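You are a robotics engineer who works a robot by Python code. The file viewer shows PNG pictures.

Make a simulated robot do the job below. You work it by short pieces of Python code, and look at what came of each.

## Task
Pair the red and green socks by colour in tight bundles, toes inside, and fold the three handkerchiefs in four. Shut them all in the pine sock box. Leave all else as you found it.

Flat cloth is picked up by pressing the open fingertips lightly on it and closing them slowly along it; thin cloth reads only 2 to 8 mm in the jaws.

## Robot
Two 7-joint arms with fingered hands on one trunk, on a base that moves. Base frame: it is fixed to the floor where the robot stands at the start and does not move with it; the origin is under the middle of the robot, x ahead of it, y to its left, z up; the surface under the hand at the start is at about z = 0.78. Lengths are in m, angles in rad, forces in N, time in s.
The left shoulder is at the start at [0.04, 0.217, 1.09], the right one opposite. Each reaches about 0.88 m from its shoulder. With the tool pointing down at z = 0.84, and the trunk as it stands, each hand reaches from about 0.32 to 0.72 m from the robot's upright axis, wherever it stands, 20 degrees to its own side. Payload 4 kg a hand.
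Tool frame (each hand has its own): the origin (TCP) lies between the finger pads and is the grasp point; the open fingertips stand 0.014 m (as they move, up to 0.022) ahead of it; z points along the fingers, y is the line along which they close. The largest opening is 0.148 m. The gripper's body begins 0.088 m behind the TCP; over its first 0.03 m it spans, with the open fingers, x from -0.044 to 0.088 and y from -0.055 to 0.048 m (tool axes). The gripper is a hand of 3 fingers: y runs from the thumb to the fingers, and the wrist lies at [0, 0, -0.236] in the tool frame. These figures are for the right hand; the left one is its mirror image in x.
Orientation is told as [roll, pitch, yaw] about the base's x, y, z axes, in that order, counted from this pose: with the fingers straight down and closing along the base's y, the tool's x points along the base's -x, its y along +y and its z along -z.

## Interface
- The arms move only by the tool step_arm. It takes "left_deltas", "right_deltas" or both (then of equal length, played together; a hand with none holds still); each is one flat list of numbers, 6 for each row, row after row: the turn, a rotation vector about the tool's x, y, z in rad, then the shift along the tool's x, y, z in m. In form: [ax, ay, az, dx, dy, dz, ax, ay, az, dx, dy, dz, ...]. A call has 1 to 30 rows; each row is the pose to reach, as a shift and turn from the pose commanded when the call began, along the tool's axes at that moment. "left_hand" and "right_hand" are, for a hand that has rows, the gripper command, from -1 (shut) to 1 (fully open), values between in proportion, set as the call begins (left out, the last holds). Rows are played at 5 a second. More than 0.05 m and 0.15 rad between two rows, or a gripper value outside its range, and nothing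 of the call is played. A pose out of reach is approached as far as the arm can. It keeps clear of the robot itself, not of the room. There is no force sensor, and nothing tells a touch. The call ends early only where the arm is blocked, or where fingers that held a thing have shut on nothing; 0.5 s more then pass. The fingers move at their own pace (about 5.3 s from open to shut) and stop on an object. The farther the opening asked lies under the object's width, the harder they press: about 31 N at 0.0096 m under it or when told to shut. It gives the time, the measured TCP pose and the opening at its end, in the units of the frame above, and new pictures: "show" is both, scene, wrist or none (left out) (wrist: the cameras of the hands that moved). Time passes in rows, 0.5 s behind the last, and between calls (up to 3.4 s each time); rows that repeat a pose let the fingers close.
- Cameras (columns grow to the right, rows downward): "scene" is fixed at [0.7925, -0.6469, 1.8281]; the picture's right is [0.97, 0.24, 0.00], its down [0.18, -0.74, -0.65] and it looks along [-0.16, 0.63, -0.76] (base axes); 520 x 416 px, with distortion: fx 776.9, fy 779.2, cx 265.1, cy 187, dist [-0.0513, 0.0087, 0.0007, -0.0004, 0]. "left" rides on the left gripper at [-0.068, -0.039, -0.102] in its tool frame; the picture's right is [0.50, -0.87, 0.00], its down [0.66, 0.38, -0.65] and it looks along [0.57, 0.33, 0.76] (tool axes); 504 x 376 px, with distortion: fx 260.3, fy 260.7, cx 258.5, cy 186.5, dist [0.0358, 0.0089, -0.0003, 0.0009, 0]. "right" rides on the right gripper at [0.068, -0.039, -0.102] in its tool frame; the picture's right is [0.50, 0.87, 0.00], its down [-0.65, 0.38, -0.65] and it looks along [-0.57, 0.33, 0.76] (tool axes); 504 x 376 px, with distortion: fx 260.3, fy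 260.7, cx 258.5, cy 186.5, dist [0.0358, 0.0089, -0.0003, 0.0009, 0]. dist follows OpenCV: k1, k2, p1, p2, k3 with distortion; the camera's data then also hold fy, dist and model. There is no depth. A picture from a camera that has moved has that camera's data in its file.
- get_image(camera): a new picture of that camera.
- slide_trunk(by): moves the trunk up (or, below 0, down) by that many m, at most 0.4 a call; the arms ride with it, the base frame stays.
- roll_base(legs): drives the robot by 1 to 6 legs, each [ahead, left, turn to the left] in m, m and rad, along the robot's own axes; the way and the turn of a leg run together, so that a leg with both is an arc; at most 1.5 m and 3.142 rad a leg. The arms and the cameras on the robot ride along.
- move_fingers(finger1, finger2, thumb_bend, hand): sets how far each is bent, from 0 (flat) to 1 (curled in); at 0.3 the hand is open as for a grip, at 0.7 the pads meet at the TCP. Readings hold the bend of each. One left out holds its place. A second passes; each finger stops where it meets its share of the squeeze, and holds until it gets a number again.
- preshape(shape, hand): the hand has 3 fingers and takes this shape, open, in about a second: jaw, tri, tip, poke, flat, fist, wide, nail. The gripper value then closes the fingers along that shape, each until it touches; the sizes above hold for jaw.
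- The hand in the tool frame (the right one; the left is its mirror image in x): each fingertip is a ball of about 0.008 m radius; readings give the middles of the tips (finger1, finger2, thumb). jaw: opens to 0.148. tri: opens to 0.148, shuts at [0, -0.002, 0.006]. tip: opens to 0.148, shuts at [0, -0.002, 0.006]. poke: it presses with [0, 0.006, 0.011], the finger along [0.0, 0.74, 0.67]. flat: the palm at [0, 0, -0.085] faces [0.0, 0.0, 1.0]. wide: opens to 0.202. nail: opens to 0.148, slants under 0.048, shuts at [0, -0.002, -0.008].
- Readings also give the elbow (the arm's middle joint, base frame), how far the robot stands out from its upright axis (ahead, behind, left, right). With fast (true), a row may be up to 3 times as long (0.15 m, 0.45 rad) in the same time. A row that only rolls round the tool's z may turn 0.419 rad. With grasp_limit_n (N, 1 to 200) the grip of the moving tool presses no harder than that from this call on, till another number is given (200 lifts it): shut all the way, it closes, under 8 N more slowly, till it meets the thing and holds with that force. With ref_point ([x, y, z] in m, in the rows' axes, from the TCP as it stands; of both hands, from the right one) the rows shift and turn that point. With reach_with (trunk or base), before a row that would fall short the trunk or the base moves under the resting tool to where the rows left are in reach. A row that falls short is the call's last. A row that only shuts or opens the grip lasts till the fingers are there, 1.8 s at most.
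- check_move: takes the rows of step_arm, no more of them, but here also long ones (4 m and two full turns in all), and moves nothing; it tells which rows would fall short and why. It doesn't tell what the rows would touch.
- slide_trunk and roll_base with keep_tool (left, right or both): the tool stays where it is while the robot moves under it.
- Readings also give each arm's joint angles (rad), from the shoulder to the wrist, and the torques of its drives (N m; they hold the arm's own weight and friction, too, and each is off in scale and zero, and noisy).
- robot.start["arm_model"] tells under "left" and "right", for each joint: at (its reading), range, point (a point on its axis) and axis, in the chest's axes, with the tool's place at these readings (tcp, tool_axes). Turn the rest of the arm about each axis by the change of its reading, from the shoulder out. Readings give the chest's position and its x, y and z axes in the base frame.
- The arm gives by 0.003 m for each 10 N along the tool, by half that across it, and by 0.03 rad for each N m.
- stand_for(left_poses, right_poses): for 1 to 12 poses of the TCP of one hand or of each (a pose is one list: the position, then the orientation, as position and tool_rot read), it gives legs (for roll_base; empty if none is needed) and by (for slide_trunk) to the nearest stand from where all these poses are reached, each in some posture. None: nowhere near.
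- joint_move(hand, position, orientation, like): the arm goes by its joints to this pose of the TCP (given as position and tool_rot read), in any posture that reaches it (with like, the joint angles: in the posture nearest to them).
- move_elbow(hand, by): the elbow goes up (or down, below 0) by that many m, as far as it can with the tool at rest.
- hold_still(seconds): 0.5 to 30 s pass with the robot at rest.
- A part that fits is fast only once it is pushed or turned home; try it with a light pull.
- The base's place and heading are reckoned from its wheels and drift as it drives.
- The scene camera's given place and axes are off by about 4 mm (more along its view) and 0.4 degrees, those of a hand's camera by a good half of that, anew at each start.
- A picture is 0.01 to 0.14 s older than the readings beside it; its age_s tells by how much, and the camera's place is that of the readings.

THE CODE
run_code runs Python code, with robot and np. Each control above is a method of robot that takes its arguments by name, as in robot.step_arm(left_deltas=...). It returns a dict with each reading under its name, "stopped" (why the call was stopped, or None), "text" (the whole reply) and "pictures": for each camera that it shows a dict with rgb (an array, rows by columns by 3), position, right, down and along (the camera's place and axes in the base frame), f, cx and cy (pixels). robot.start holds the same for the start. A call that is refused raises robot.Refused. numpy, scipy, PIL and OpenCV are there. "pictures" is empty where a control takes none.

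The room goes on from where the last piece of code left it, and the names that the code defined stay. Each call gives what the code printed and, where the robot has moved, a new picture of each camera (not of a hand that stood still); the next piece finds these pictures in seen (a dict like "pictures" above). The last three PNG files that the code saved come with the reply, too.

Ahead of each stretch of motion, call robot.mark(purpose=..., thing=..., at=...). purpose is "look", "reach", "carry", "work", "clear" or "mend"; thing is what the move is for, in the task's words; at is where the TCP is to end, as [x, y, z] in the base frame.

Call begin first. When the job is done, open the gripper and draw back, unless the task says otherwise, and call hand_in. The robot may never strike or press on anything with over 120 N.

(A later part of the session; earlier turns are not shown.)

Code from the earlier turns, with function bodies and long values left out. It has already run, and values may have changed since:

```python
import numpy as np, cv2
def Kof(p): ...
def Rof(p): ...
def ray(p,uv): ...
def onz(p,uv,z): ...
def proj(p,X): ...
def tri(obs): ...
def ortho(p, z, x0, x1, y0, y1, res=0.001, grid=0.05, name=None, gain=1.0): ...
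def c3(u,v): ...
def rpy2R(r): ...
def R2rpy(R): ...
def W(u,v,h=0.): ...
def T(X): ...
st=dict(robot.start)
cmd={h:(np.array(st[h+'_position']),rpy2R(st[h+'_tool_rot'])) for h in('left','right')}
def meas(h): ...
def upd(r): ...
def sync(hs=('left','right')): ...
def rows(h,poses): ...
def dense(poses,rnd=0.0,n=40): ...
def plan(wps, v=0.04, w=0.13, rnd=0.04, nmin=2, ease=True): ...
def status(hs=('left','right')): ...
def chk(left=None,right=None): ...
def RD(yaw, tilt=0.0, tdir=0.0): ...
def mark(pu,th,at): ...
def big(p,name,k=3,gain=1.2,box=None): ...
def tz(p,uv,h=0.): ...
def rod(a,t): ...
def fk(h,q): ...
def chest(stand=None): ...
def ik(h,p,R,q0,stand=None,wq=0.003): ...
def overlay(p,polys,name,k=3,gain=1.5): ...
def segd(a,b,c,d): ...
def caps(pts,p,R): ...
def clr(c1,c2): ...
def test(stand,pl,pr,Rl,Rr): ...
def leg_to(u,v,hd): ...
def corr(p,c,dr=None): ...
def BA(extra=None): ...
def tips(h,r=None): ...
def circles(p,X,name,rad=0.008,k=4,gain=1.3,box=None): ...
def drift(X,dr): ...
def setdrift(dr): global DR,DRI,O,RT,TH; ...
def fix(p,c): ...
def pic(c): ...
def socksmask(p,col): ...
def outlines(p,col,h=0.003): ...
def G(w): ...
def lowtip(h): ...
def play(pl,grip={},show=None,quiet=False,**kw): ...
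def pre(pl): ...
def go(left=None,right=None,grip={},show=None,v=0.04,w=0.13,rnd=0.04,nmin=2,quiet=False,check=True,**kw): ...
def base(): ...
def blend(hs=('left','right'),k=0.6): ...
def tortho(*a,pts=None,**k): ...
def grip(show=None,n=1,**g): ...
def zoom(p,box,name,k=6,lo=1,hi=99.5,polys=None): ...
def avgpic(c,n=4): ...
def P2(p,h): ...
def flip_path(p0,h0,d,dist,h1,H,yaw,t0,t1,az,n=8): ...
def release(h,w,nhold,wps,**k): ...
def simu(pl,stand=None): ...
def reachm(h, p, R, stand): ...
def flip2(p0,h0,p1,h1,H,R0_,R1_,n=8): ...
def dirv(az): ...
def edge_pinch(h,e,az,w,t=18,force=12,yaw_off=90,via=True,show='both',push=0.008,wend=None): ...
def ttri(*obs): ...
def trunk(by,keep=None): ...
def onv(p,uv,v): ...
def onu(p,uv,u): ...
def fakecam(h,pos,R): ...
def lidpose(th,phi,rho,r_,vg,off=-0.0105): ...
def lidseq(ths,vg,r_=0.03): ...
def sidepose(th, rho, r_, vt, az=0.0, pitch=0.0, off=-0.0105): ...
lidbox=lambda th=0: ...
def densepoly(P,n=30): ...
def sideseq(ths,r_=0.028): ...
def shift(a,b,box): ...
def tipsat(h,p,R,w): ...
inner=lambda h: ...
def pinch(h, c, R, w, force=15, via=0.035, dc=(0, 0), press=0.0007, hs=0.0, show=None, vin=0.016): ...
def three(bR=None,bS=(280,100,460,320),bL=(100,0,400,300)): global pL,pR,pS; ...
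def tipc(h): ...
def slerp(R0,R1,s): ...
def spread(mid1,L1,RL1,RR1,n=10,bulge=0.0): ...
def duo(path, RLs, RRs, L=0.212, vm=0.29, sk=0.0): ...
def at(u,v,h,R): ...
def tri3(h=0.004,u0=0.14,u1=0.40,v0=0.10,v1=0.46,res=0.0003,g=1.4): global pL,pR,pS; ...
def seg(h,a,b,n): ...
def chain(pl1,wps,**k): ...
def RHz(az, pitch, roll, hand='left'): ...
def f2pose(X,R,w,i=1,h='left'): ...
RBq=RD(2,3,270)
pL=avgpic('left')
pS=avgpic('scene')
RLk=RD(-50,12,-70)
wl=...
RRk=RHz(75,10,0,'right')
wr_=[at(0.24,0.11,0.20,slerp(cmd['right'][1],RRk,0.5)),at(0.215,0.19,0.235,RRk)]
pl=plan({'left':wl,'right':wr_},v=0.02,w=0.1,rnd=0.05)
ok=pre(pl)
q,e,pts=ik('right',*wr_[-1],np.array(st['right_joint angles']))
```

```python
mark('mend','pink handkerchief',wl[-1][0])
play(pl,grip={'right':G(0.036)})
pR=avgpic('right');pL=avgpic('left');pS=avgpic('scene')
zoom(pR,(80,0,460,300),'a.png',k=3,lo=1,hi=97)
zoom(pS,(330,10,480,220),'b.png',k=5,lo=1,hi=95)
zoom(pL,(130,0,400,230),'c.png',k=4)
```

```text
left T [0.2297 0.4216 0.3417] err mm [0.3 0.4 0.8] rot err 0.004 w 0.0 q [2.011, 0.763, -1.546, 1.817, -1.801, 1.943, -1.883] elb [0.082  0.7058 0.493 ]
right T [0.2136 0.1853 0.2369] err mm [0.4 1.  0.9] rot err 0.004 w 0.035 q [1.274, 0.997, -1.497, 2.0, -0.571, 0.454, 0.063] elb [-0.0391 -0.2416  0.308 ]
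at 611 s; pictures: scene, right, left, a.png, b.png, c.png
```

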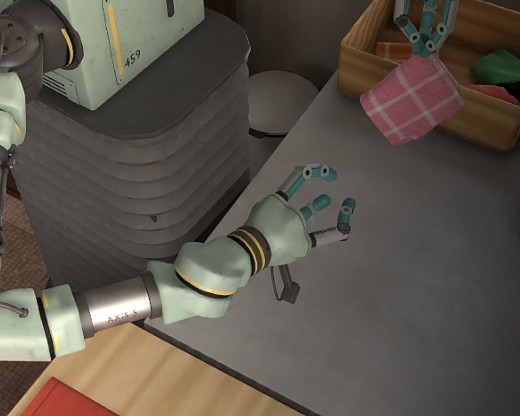

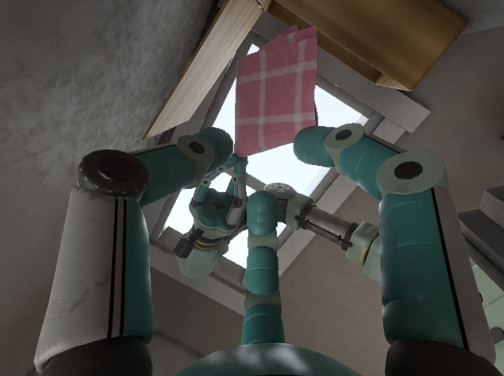

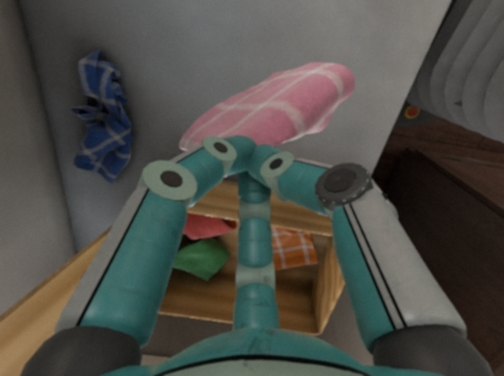

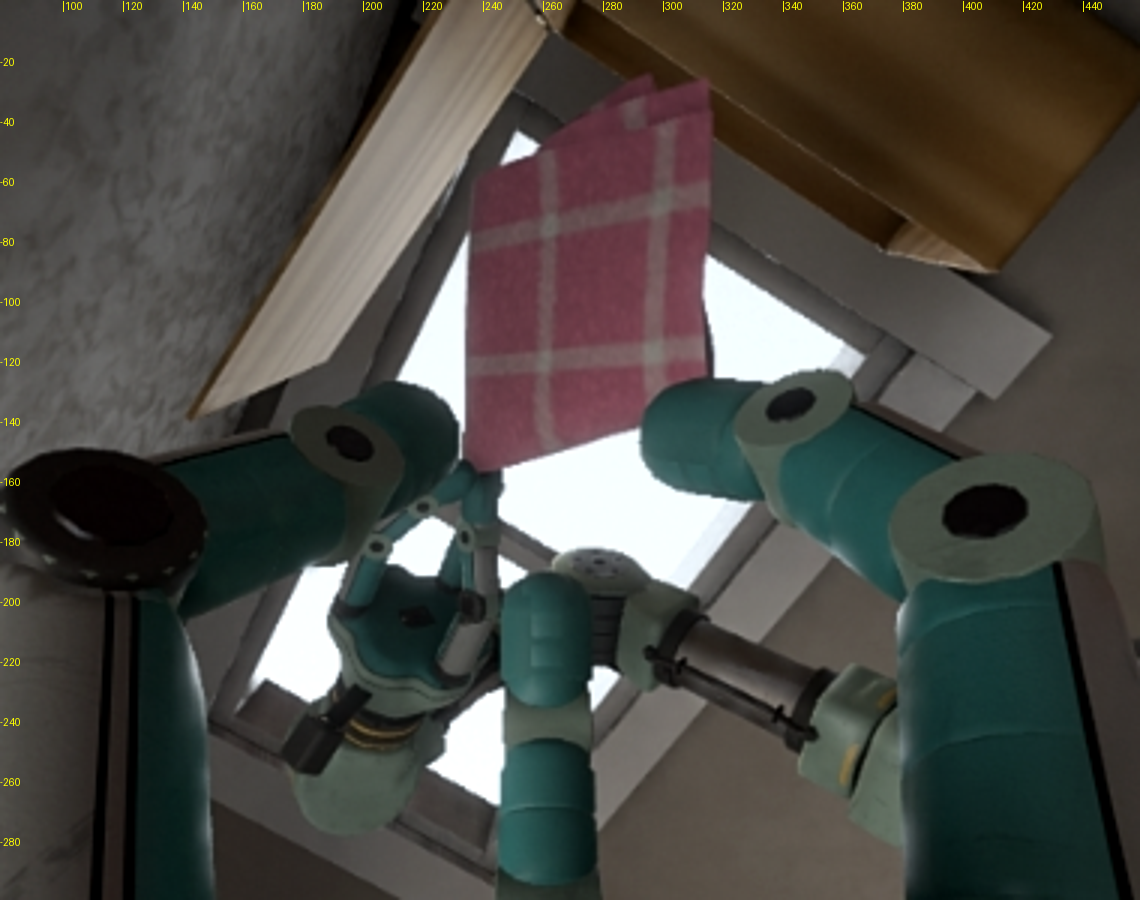

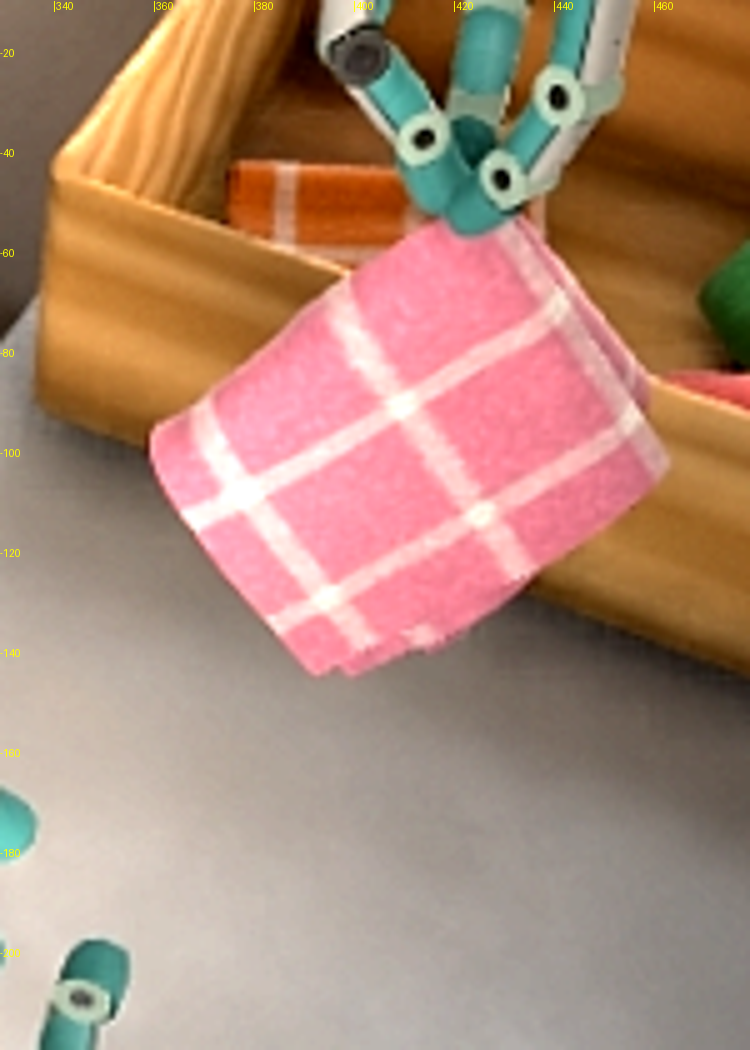

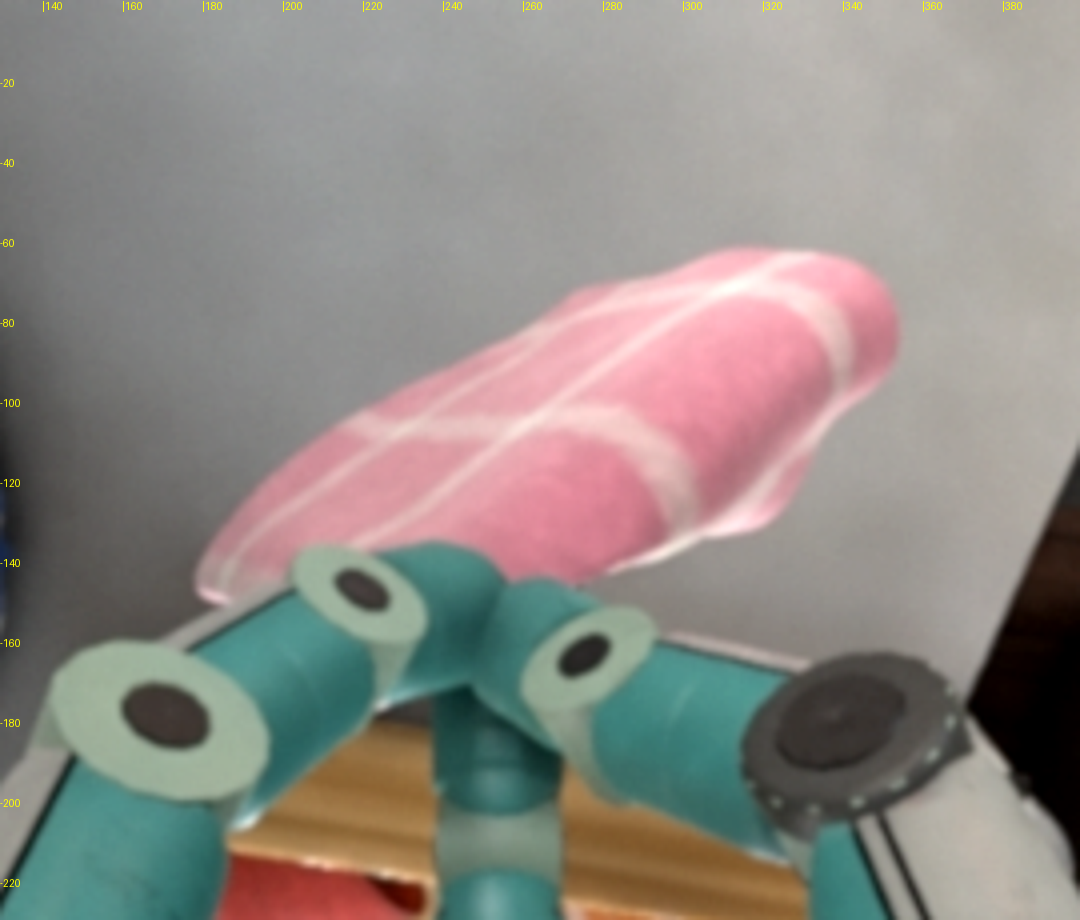

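```python
pR=avgpic('right');pL=avgpic('left');pS=avgpic('scene')
zoom(pR,(220,10,340,170),'a.png',k=7,lo=1,hi=70)
zoom(pS,(350,40,475,155),'b.png',k=9,lo=1,hi=99)
ttri((pS,(392,145)),(pR,(316,35)))
ttri((pS,(398,145)),(pR,(315,25)))
ttri((pS,(415,140)),(pR,(297,24)))
ttri((pS,(463,103)),(pR,(237,58)))
```

```text
[0.2242 0.3933 0.1531] [array([0.2, 0.1]), array([0.2, 0.3])]
[0.2305 0.4059 0.1448] [array([0.2, 0.2]), array([0.2, 0.4])]
[0.2504 0.4243 0.151 ] [array([-0.3, -0.3]), array([-0.4, -0.5])]
[0.3033 0.468  0.22  ] [array([0.3, 0.3]), array([0.3, 0.4])]
at 619 s; pictures: a.png, b.png
```

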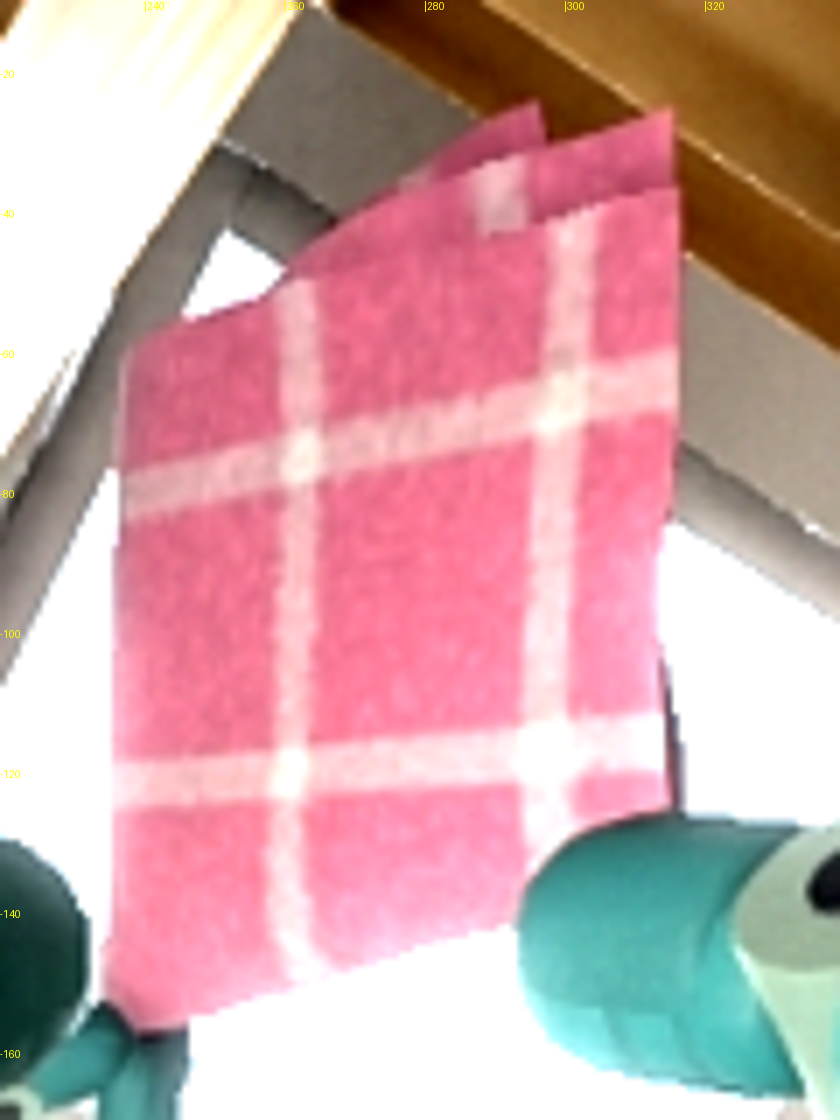

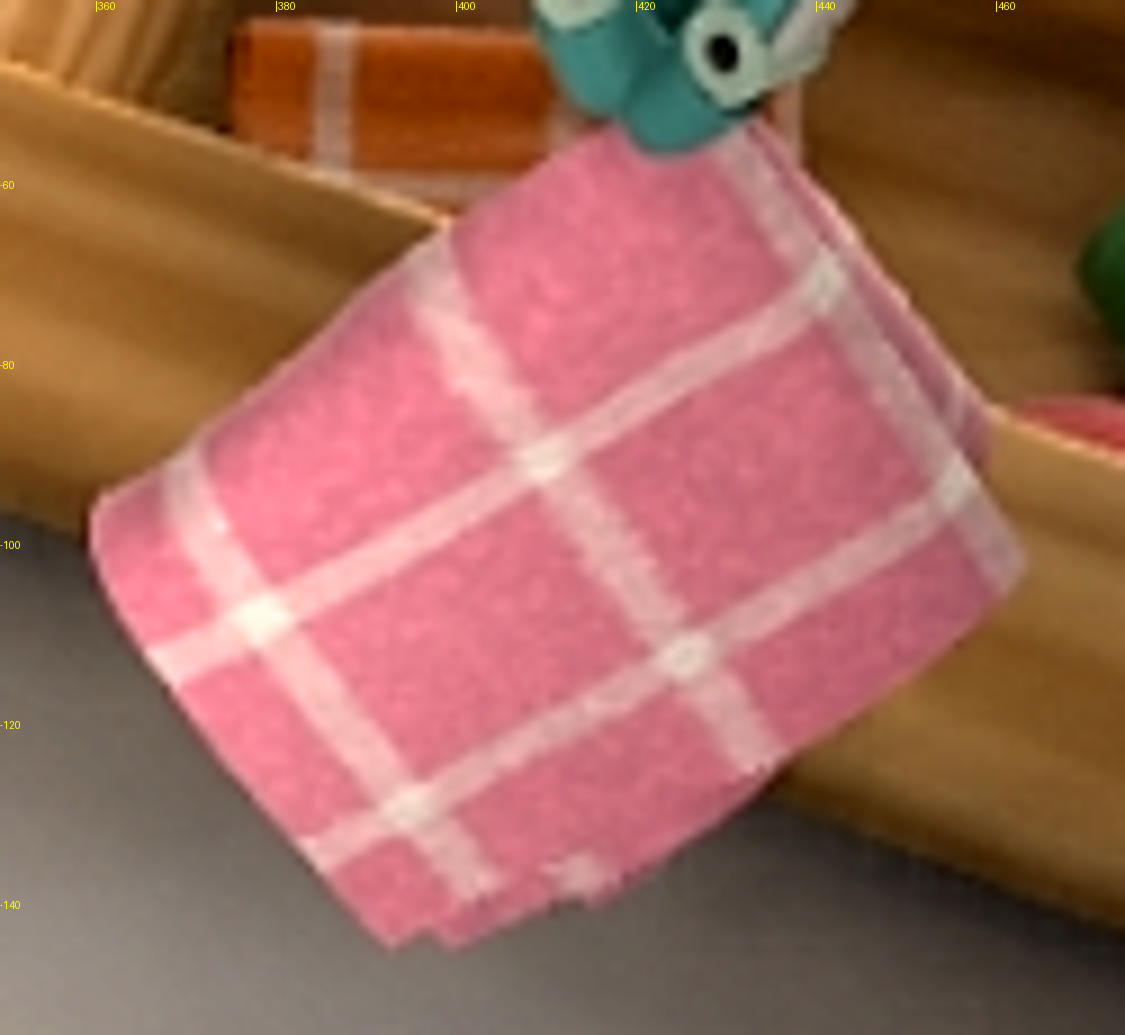

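```python
RBr=RD(-56,11,100)
wl=[at(0.205,0.52,0.262,RD(-54,5,-70)),at(0.165,0.615,0.232,RD(-56,2,100)),at(0.14,0.70,0.172,RD(-56,6,100)),at(0.121,0.772,0.078,RD(-56,9,100)),at(0.111,0.812,0.038,RBr)]
pl=plan({'left':wl},v=0.022,w=0.1,rnd=0.04);ok=pre(pl);print(ok);simu(pl)
if ok:
    mark('carry','pink handkerchief',wl[-1][0]);play(pl)
    pL=avgpic('left');pS=avgpic('scene')
    tortho(pL,0.022,0.0,0.32,0.60,0.90,0.0003,0.02,'a.png',1.6);zoom(pS,(340,0,520,120),'b.png',k=6)
```

```text
True
[(0, 0, 278), (0, 0, 284), (0, 0, 292), (0, 0, 302), (0, 0, 303), (0, 0, 303), (0, 0, 303), (0, 0, 303), (0, 0, 303), (0, 0, 303), (0, 0, 303), (0, 0, 303), (0, 0, 303), (0, 0, 303), (0, 0, 303), (0, 0, 303), (0, 0, 303), (0, 0, 303), (0, 0, 303), (0, 0, 303), (0, 0, 303), (0, 0, 303), (0, 0, 303), (0, 0, 303), (0, 0, 303), (0, 0, 303)]
{'left': array([ 1.8197,  1.5563, -2.1489,  1.92  , -2.3354,  1.649 , -2.5426]), 'right': array([ 1.2805,  0.9921, -1.4974,  1.988 , -0.5687,  0.4596,  0.0691])}
left T [0.1112 0.8108 0.045 ] err mm [-0.  -0.1  1.1] rot err 0.006 w 0.0 q [1.751, 1.562, -2.084, 1.93, -2.339, 1.644, -2.531] elb [-0.1321  0.859   0.362 ]
at 627 s; pictures: scene, left, a.png, b.png
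```

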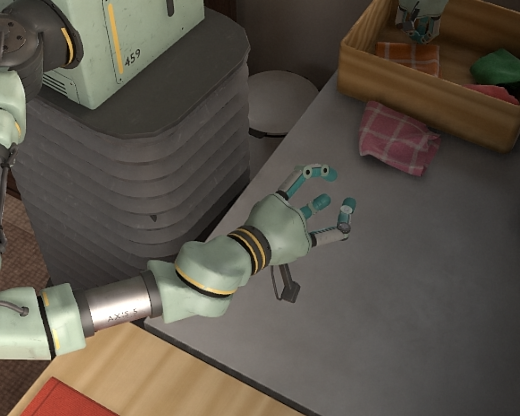

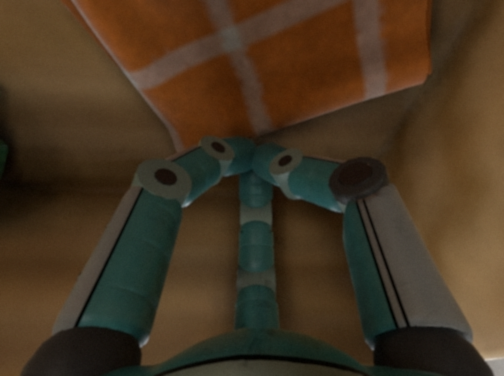

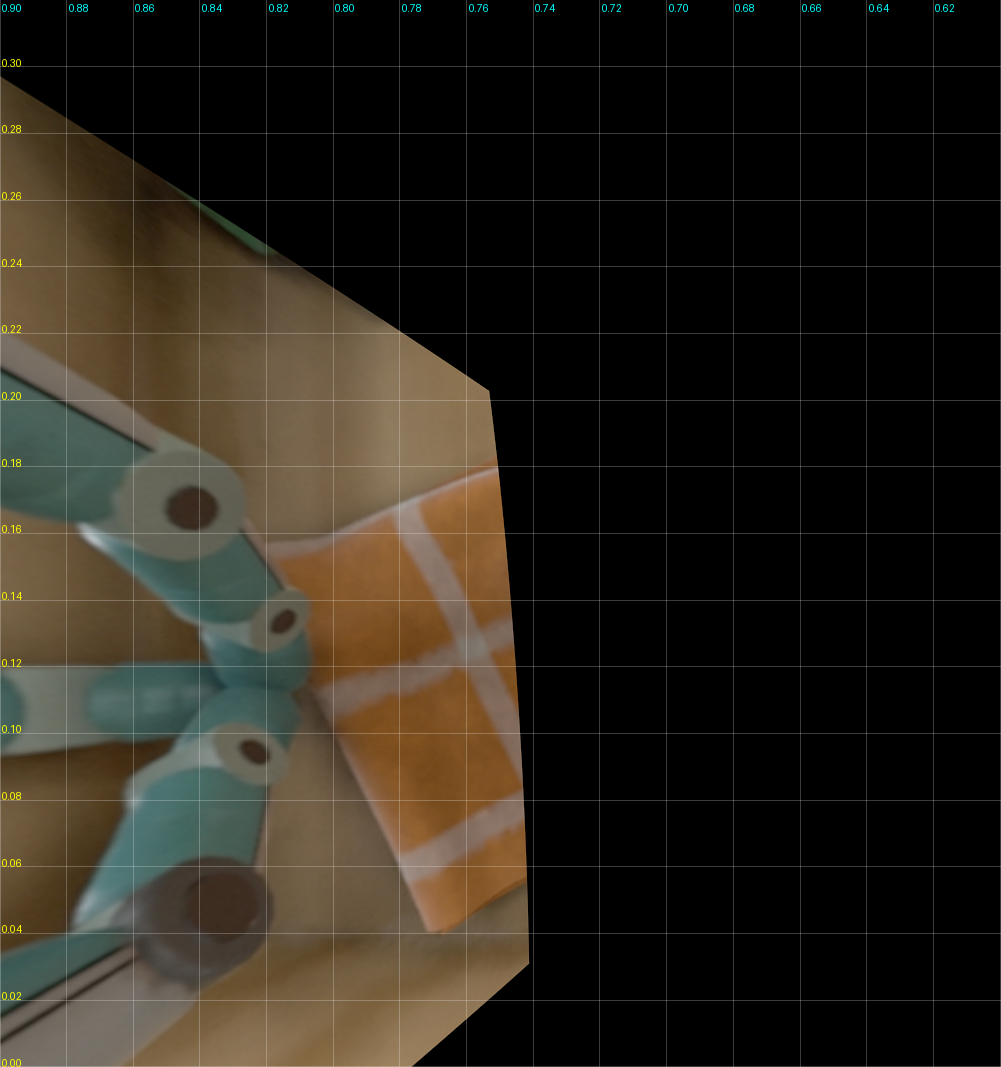

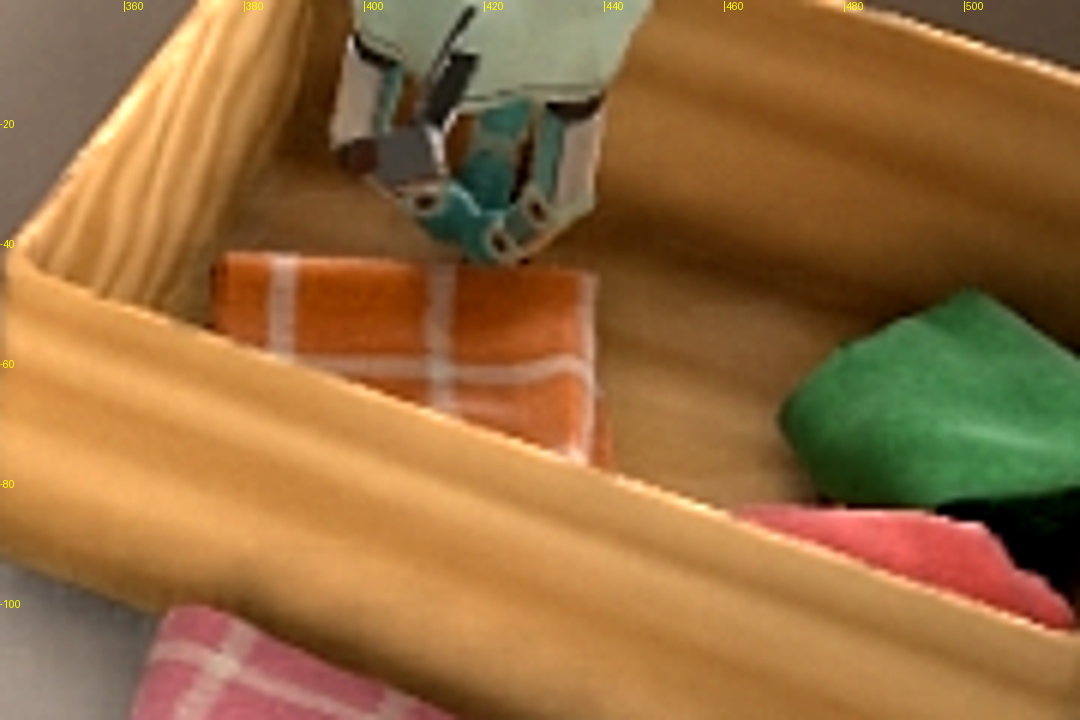

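```python
wl=[at(0.118,0.80,0.10,RD(-56,9,100)),at(0.14,0.76,0.185,RD(-50,8,100)),at(0.19,0.62,0.20,RD(-45,10,95)),at(0.20,0.53,0.17,RD(-45,14,90))]
mark('mend','pink handkerchief',wl[-1][0])
go(left=wl,v=0.032,rnd=0.04,grip={'left':G(0.045)})
pR=avgpic('right');pL=avgpic('left');pS=avgpic('scene')
zoom(pS,(345,85,460,190),'a.png',k=10,lo=1,hi=99)
zoom(pL,(80,0,450,300),'b.png',k=3)
zoom(pR,(200,0,480,160),'c.png',k=4)
```

```text
left T [0.2007 0.5285 0.1769] err mm [ 0.7 -0.2  1.1] rot err 0.002 w 0.0455 q [1.798, 0.841, -1.772, 2.056, -2.251, 2.112, -1.803] elb [0.0862 0.7278 0.425 ]
at 632 s; pictures: scene, left, a.png, b.png, c.png
```

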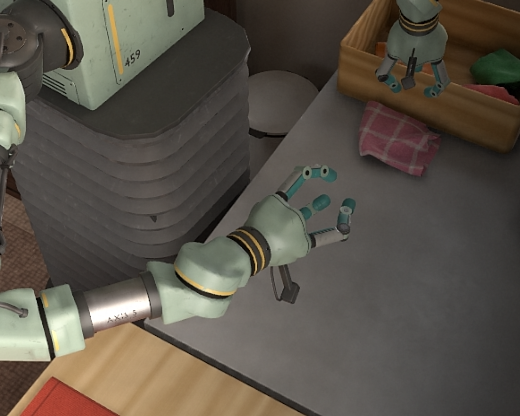

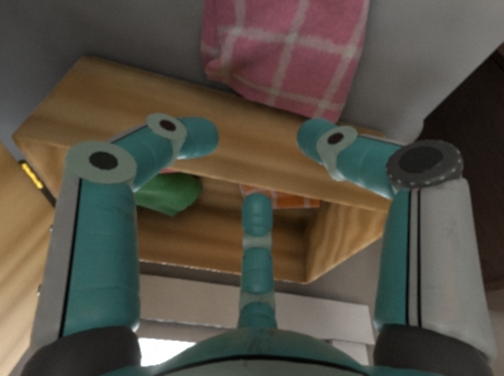

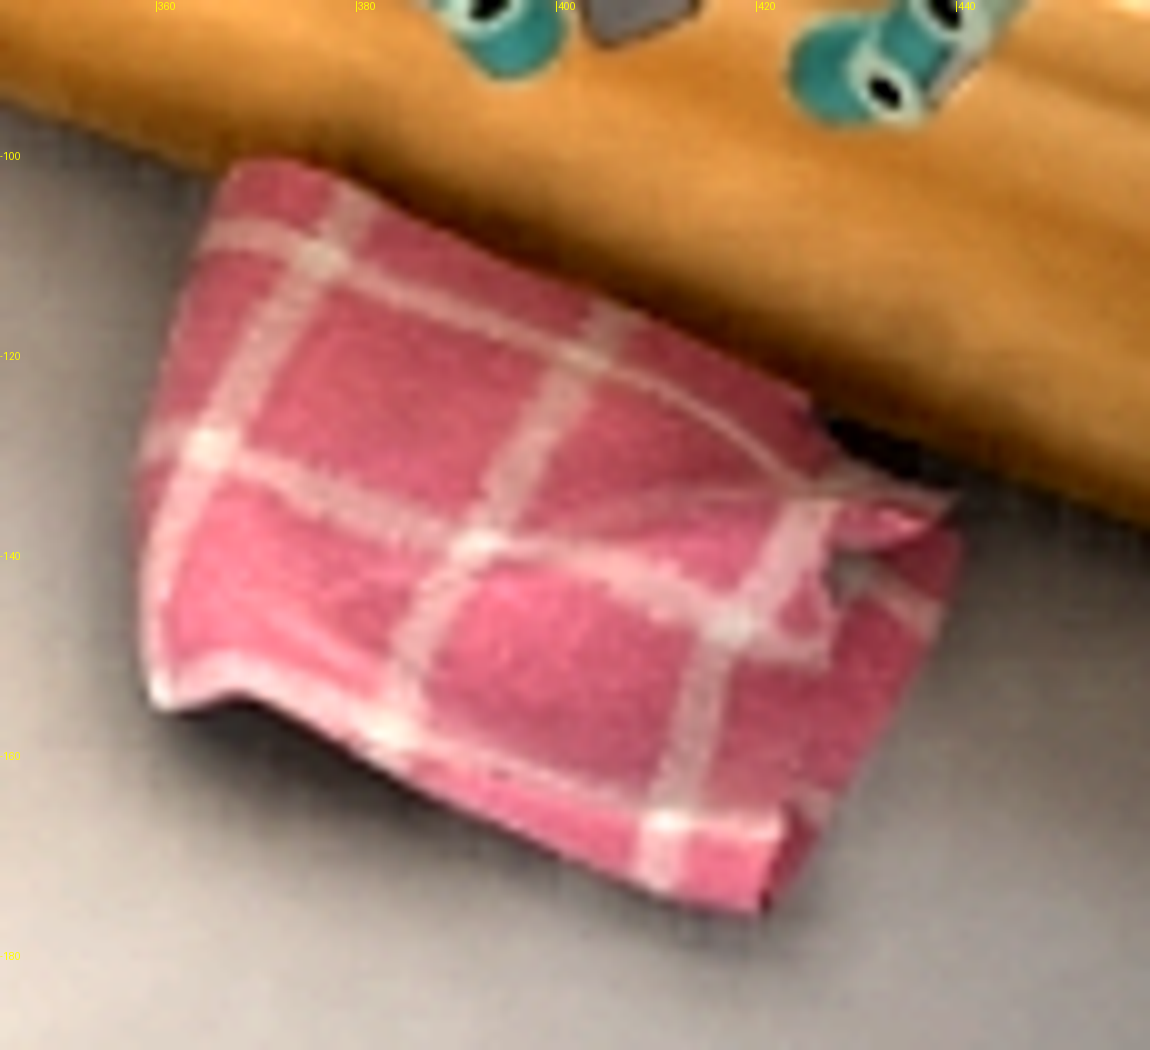

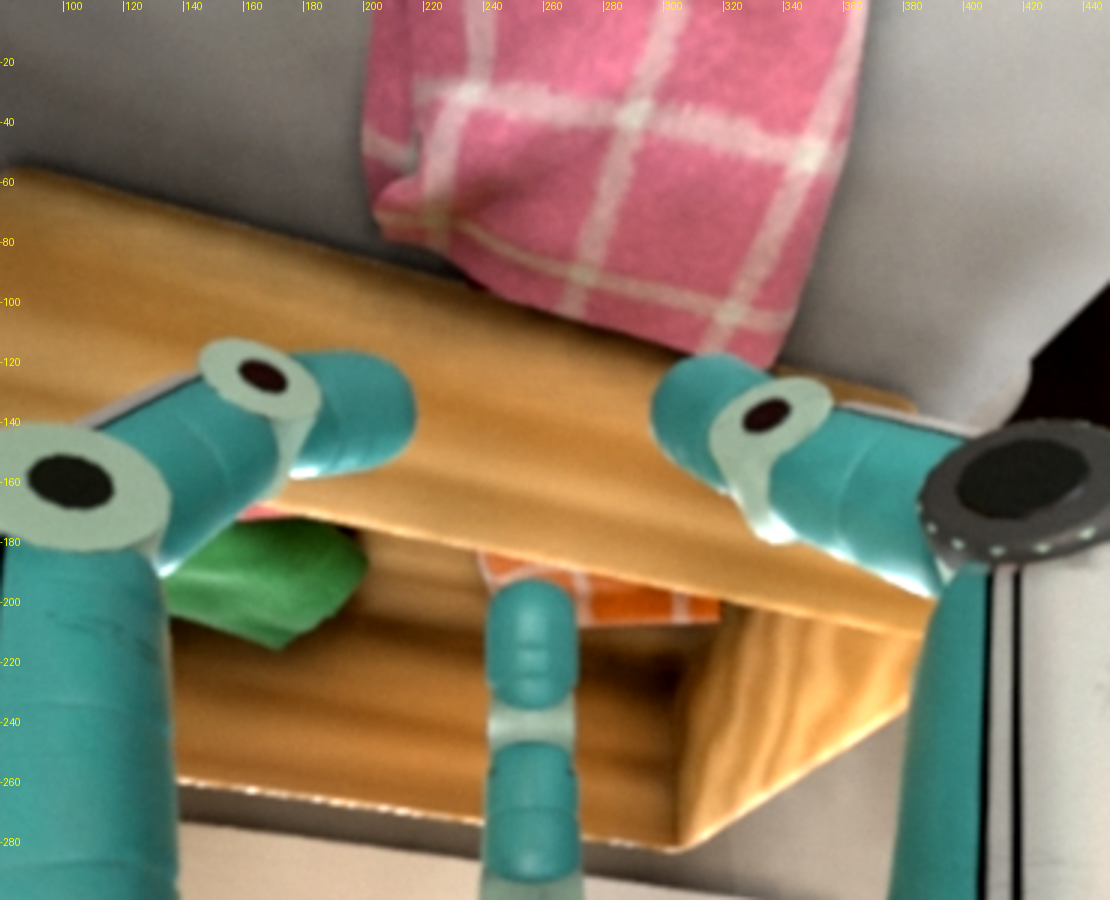

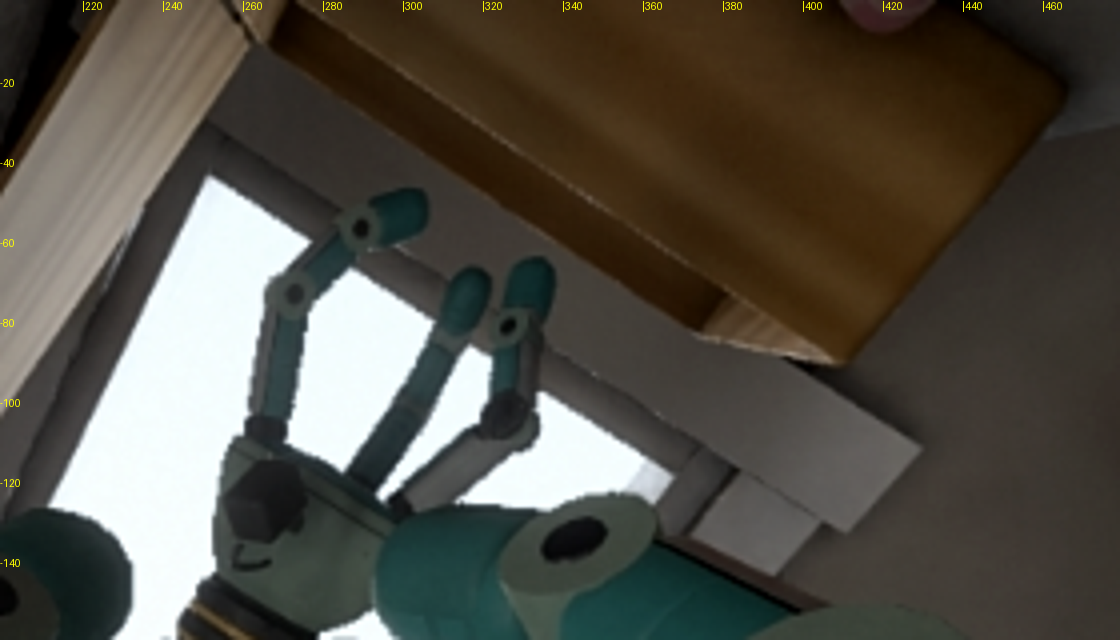

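```python
for a,b in (((392,139),(293,37)),((365,129),(350,51)),((418,147),(235,30)),((376,110),(323,103)),((403,120),(272,90)),((440,133.5),(206,78))): ttri((pS,a),(pL,b))
for hh in (0.01,0.02,0.03,0.04): print(hh,tz(pS,(360,155),hh))
tortho(pS,0.012,0.08,0.32,0.42,0.66,0.00025,0.02,'a.png',1.5)
```

```text
[0.1818 0.5288 0.024 ] [array([-0., -0.]), array([-0., -0.])]
[0.1297 0.5259 0.0252] [array([0.6, 0.5]), array([1.3, 0.9])]
[0.23   0.5401 0.0177] [array([ 0.2, -0. ]), array([ 0.4, -0.1])]
[0.1283 0.5786 0.0284] [array([0.8, 0.8]), array([1.7, 1.3])]
[0.1847 0.5731 0.0362] [array([0.7, 0.1]), array([ 1.4, -0.1])]
[0.2513 0.5954 0.0142] [array([-0.2,  0.1]), array([-0.3,  0.3])]
0.01 [0.1433 0.4758 0.01  ]
0.02 [0.1464 0.4669 0.02  ]
0.03 [0.1496 0.458  0.03  ]
0.04 [0.1528 0.4491 0.04  ]
at 632 s; pictures: a.png
```

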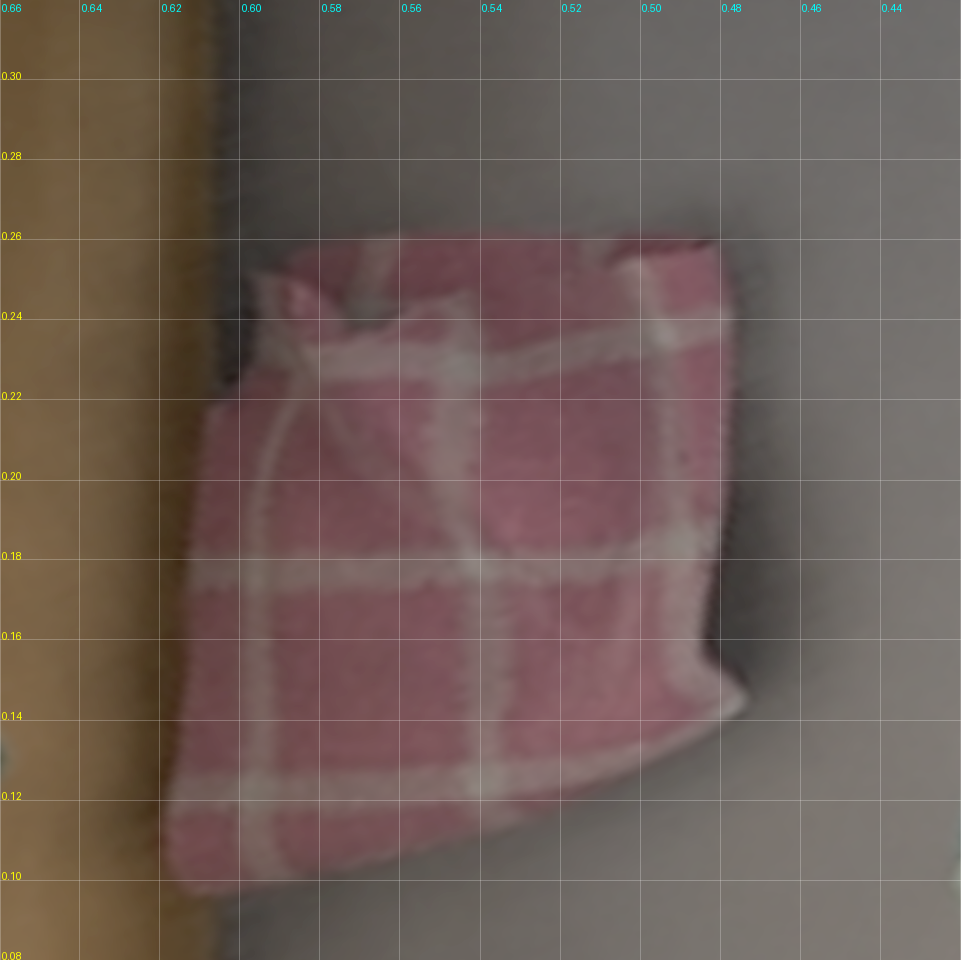

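```python
for R in (RD(25,36,55),RD(25,30,55),RD(25,25,55)):
    print(T(tipsat('left',W(0,0,0),R,0.048)))
    wl=[at(0.16,0.48,0.12,slerp(cmd['left'][1],R,0.6)),at(0.145,0.465,0.06,R),at(0.158,0.484,0.02,R)]
    pl=plan({'left':wl},v=0.025,w=0.12,rnd=0.02);print(pre(pl));simu(pl)
```

```text
[[ 0.0169  0.0241  0.014 ]
 [-0.0281  0.0082 -0.0143]
 [ 0.0173 -0.0236 -0.0143]]
True
[(0, 0, 285), (0, 0, 278), (0, 0, 268), (0, 0, 257), (0, 0, 246), (0, 0, 235), (0, 0, 223), (0, 0, 212), (0, 0, 201), (0, 0, 191), (0, 0, 181), (0, 0, 174), (0, 0, 175), (0, 0, 181), (0, 0, 184)]
{'left': array([ 1.5782,  0.4187, -2.2154,  2.2615, -2.8222,  2.1128,  0.1901]), 'right': array([ 1.2788,  0.9918, -1.4968,  1.9872, -0.5685,  0.4602,  0.0674])}
[[ 0.0176  0.0252  0.0108]
 [-0.0289  0.007  -0.0132]
 [ 0.0165 -0.0248 -0.0132]]
True
[(0, 0, 286), (0, 0, 279), (0, 0, 269), (0, 0, 260), (0, 0, 250), (0, 0, 239), (0, 0, 229), (0, 0, 219), (0, 0, 209), (0, 0, 200), (0, 0, 191), (0, 0, 185), (0, 0, 186), (0, 0, 192), (0, 0, 195)]
{'left': array([ 1.5276,  0.5385, -2.0889,  2.2702, -2.8222,  2.0953,  0.0703]), 'right': array([ 1.2788,  0.9918, -1.4968,  1.9872, -0.5685,  0.4602,  0.0674])}
[[ 0.0181  0.0258  0.0081]
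 [-0.0296  0.0061 -0.0122]
 [ 0.0158 -0.0257 -0.0122]]
True
[(0, 0, 286), (0, 0, 279), (0, 0, 271), (0, 0, 262), (0, 0, 253), (0, 0, 243), (0, 0, 234), (0, 0, 226), (0, 0, 217), (0, 0, 209), (0, 0, 201), (0, 0, 195), (0, 0, 197), (0, 0, 203), (0, 0, 205)]
{'left': array([ 1.456 ,  0.6341, -1.9515,  2.2684, -2.8223,  2.0991, -0.052 ]), 'right': array([ 1.2788,  0.9918, -1.4968,  1.9872, -0.5685,  0.4602,  0.0674])}
at 632 s; pictures: scene
```

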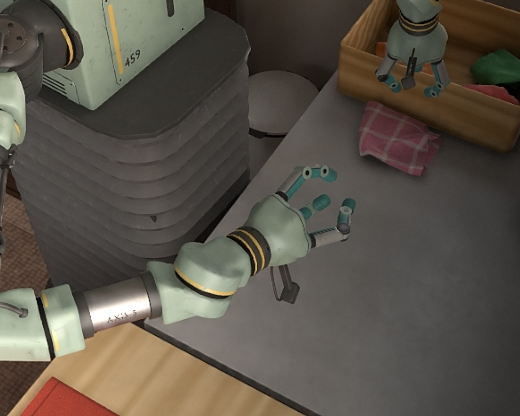

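```python
def ppose(h,c,R,w_,press=0.0007,hs=0.0):
    X=T(tipsat(h,W(0,0,0),R,w_));m=X.mean(0)
    return W(c[0]-m[0],c[1]-m[1],hs+0.0102-press-X[:,2].min()),R
def pclose(h,c,R,w,dc=(0,0),press=0.0007,hs=0.0,force=15):
    m=int(np.ceil(w/0.028/0.2))+1
    pl={h:[ppose(h,np.array(c)+s*np.array(dc),R,w*(1-s),press,hs) for s in np.linspace(1/m,1,m)]}
    r=play(pl,grip={h:-1},grasp_limit_n=force);print(st[h+'_fingertips'],lowtip(h));return r
Rp=RD(25,28,55);cp=(0.158,0.484)
p0=ppose('left',cp,Rp,0.052,press=0.0)
wl=[at(0.16,0.48,0.12,slerp(cmd['left'][1],Rp,0.65)),at(0.147,0.468,0.055,Rp),p0]
mark('mend','pink handkerchief',p0[0])
go(left=wl,v=0.024,w=0.12,rnd=0.02,grip={'left':G(0.052)})
pL=avgpic('left');pS=avgpic('scene');print(T(tips('left')))
zoom(pL,(100,0,420,300),'a.png',k=4);zoom(pS,(320,85,460,200),'b.png',k=8)
```

```text
left T [0.1575 0.4818 0.0245] err mm [ 1.1 -0.2  1. ] rot err 0.003 w 0.0522 q [1.527, 0.559, -2.089, 2.274, -2.798, 2.046, 0.084] elb [0.1419 0.6417 0.342 ]
[[0.176  0.5085 0.0349]
 [0.1266 0.4892 0.0118]
 [0.1752 0.4551 0.0111]]
at 635 s; pictures: scene, left, a.png, b.png
```

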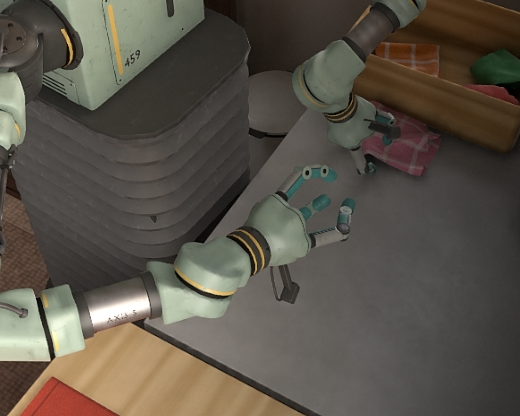

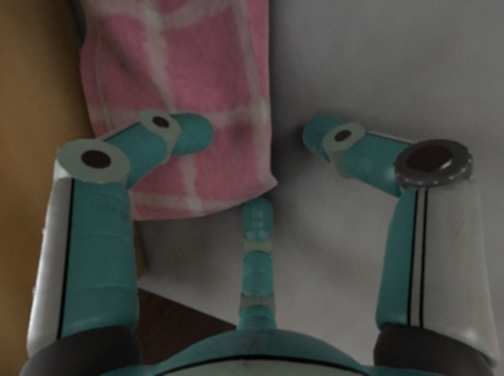

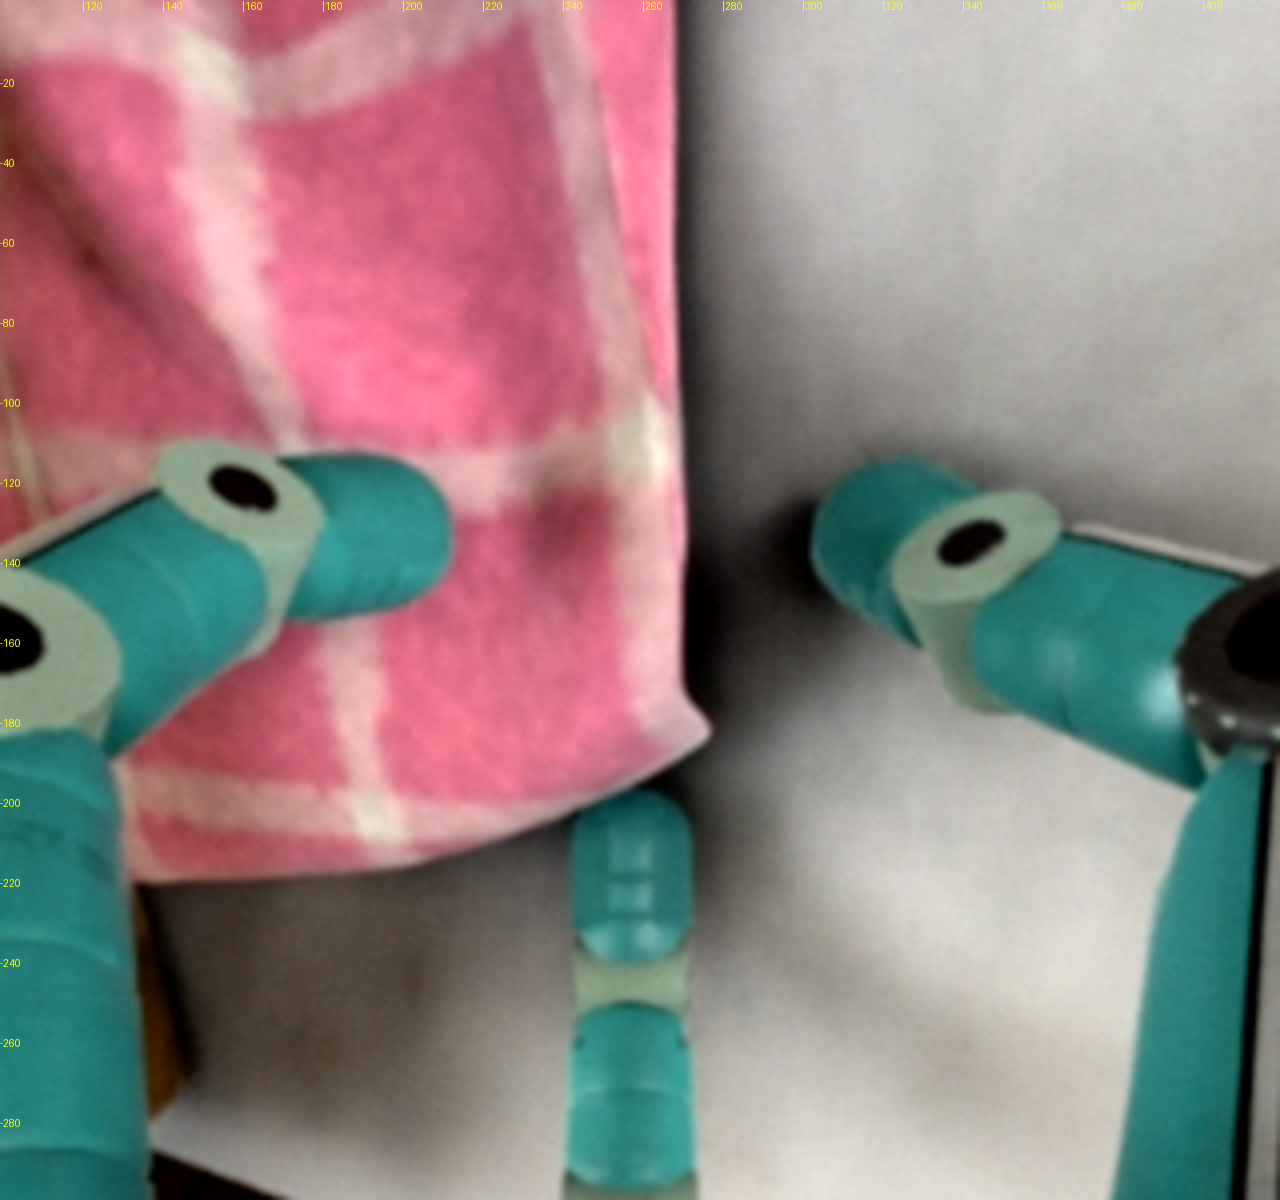

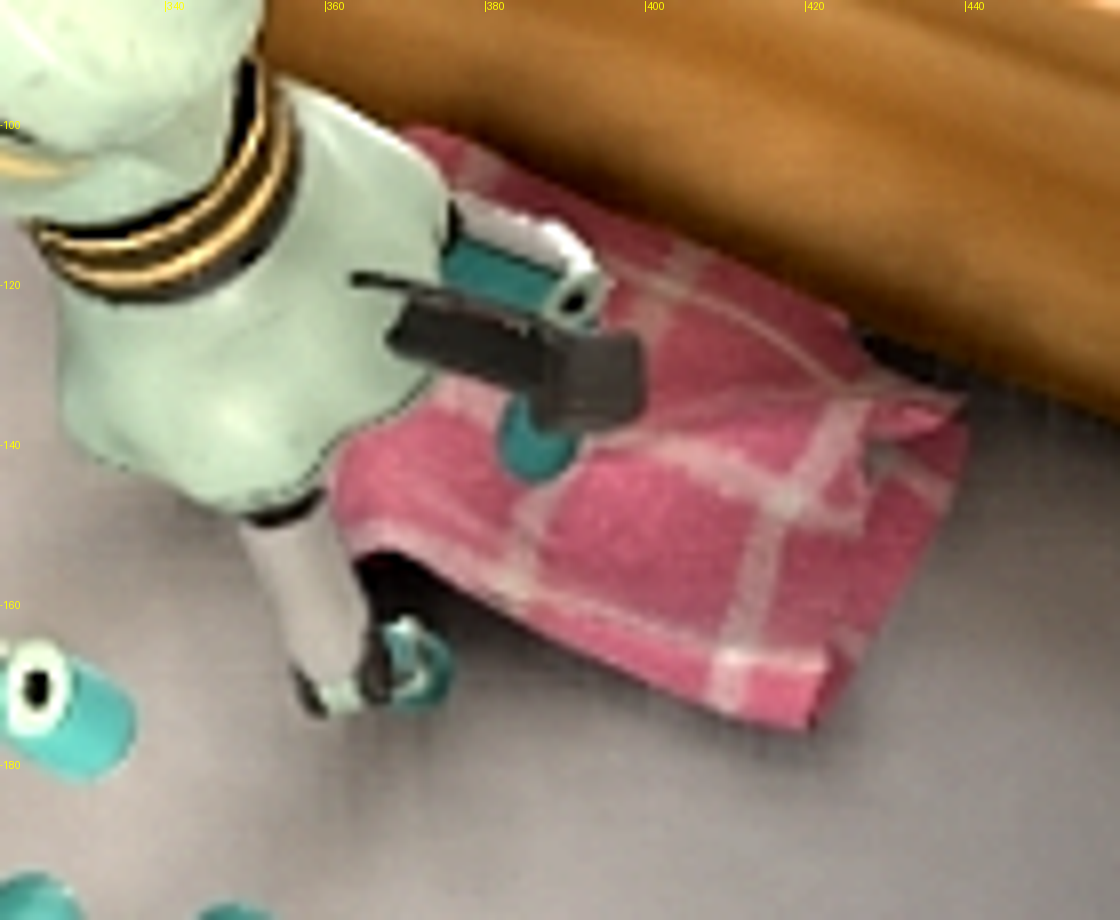

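```python
ttri((pS,(360,155)),(pL,(277,182)))
pclose('left',cp,Rp,0.052,dc=(0.0,0.006),press=0.0005)
pL=avgpic('left');zoom(pL,(150,40,380,260),'a.png',k=5)
```

```text
[0.1436 0.4793 0.0044] [array([0.7, 0.9]), array([-1.5,  3.4])]
left T [0.1575 0.4873 0.0194] err mm [ 0.9 -0.7  2.5] rot err 0.002 w 0.0 q [1.518, 0.574, -2.1, 2.272, -2.815, 2.032, 0.084] elb [0.1392 0.6472 0.339 ]
[[-0.0068, 0.0051, 0.0083], [0.0101, 0.0048, 0.0074], [-0.0002, -0.0101, 0.0069]] [0.008  0.0019 0.003 ]
at 637 s; pictures: scene, left, a.png
```

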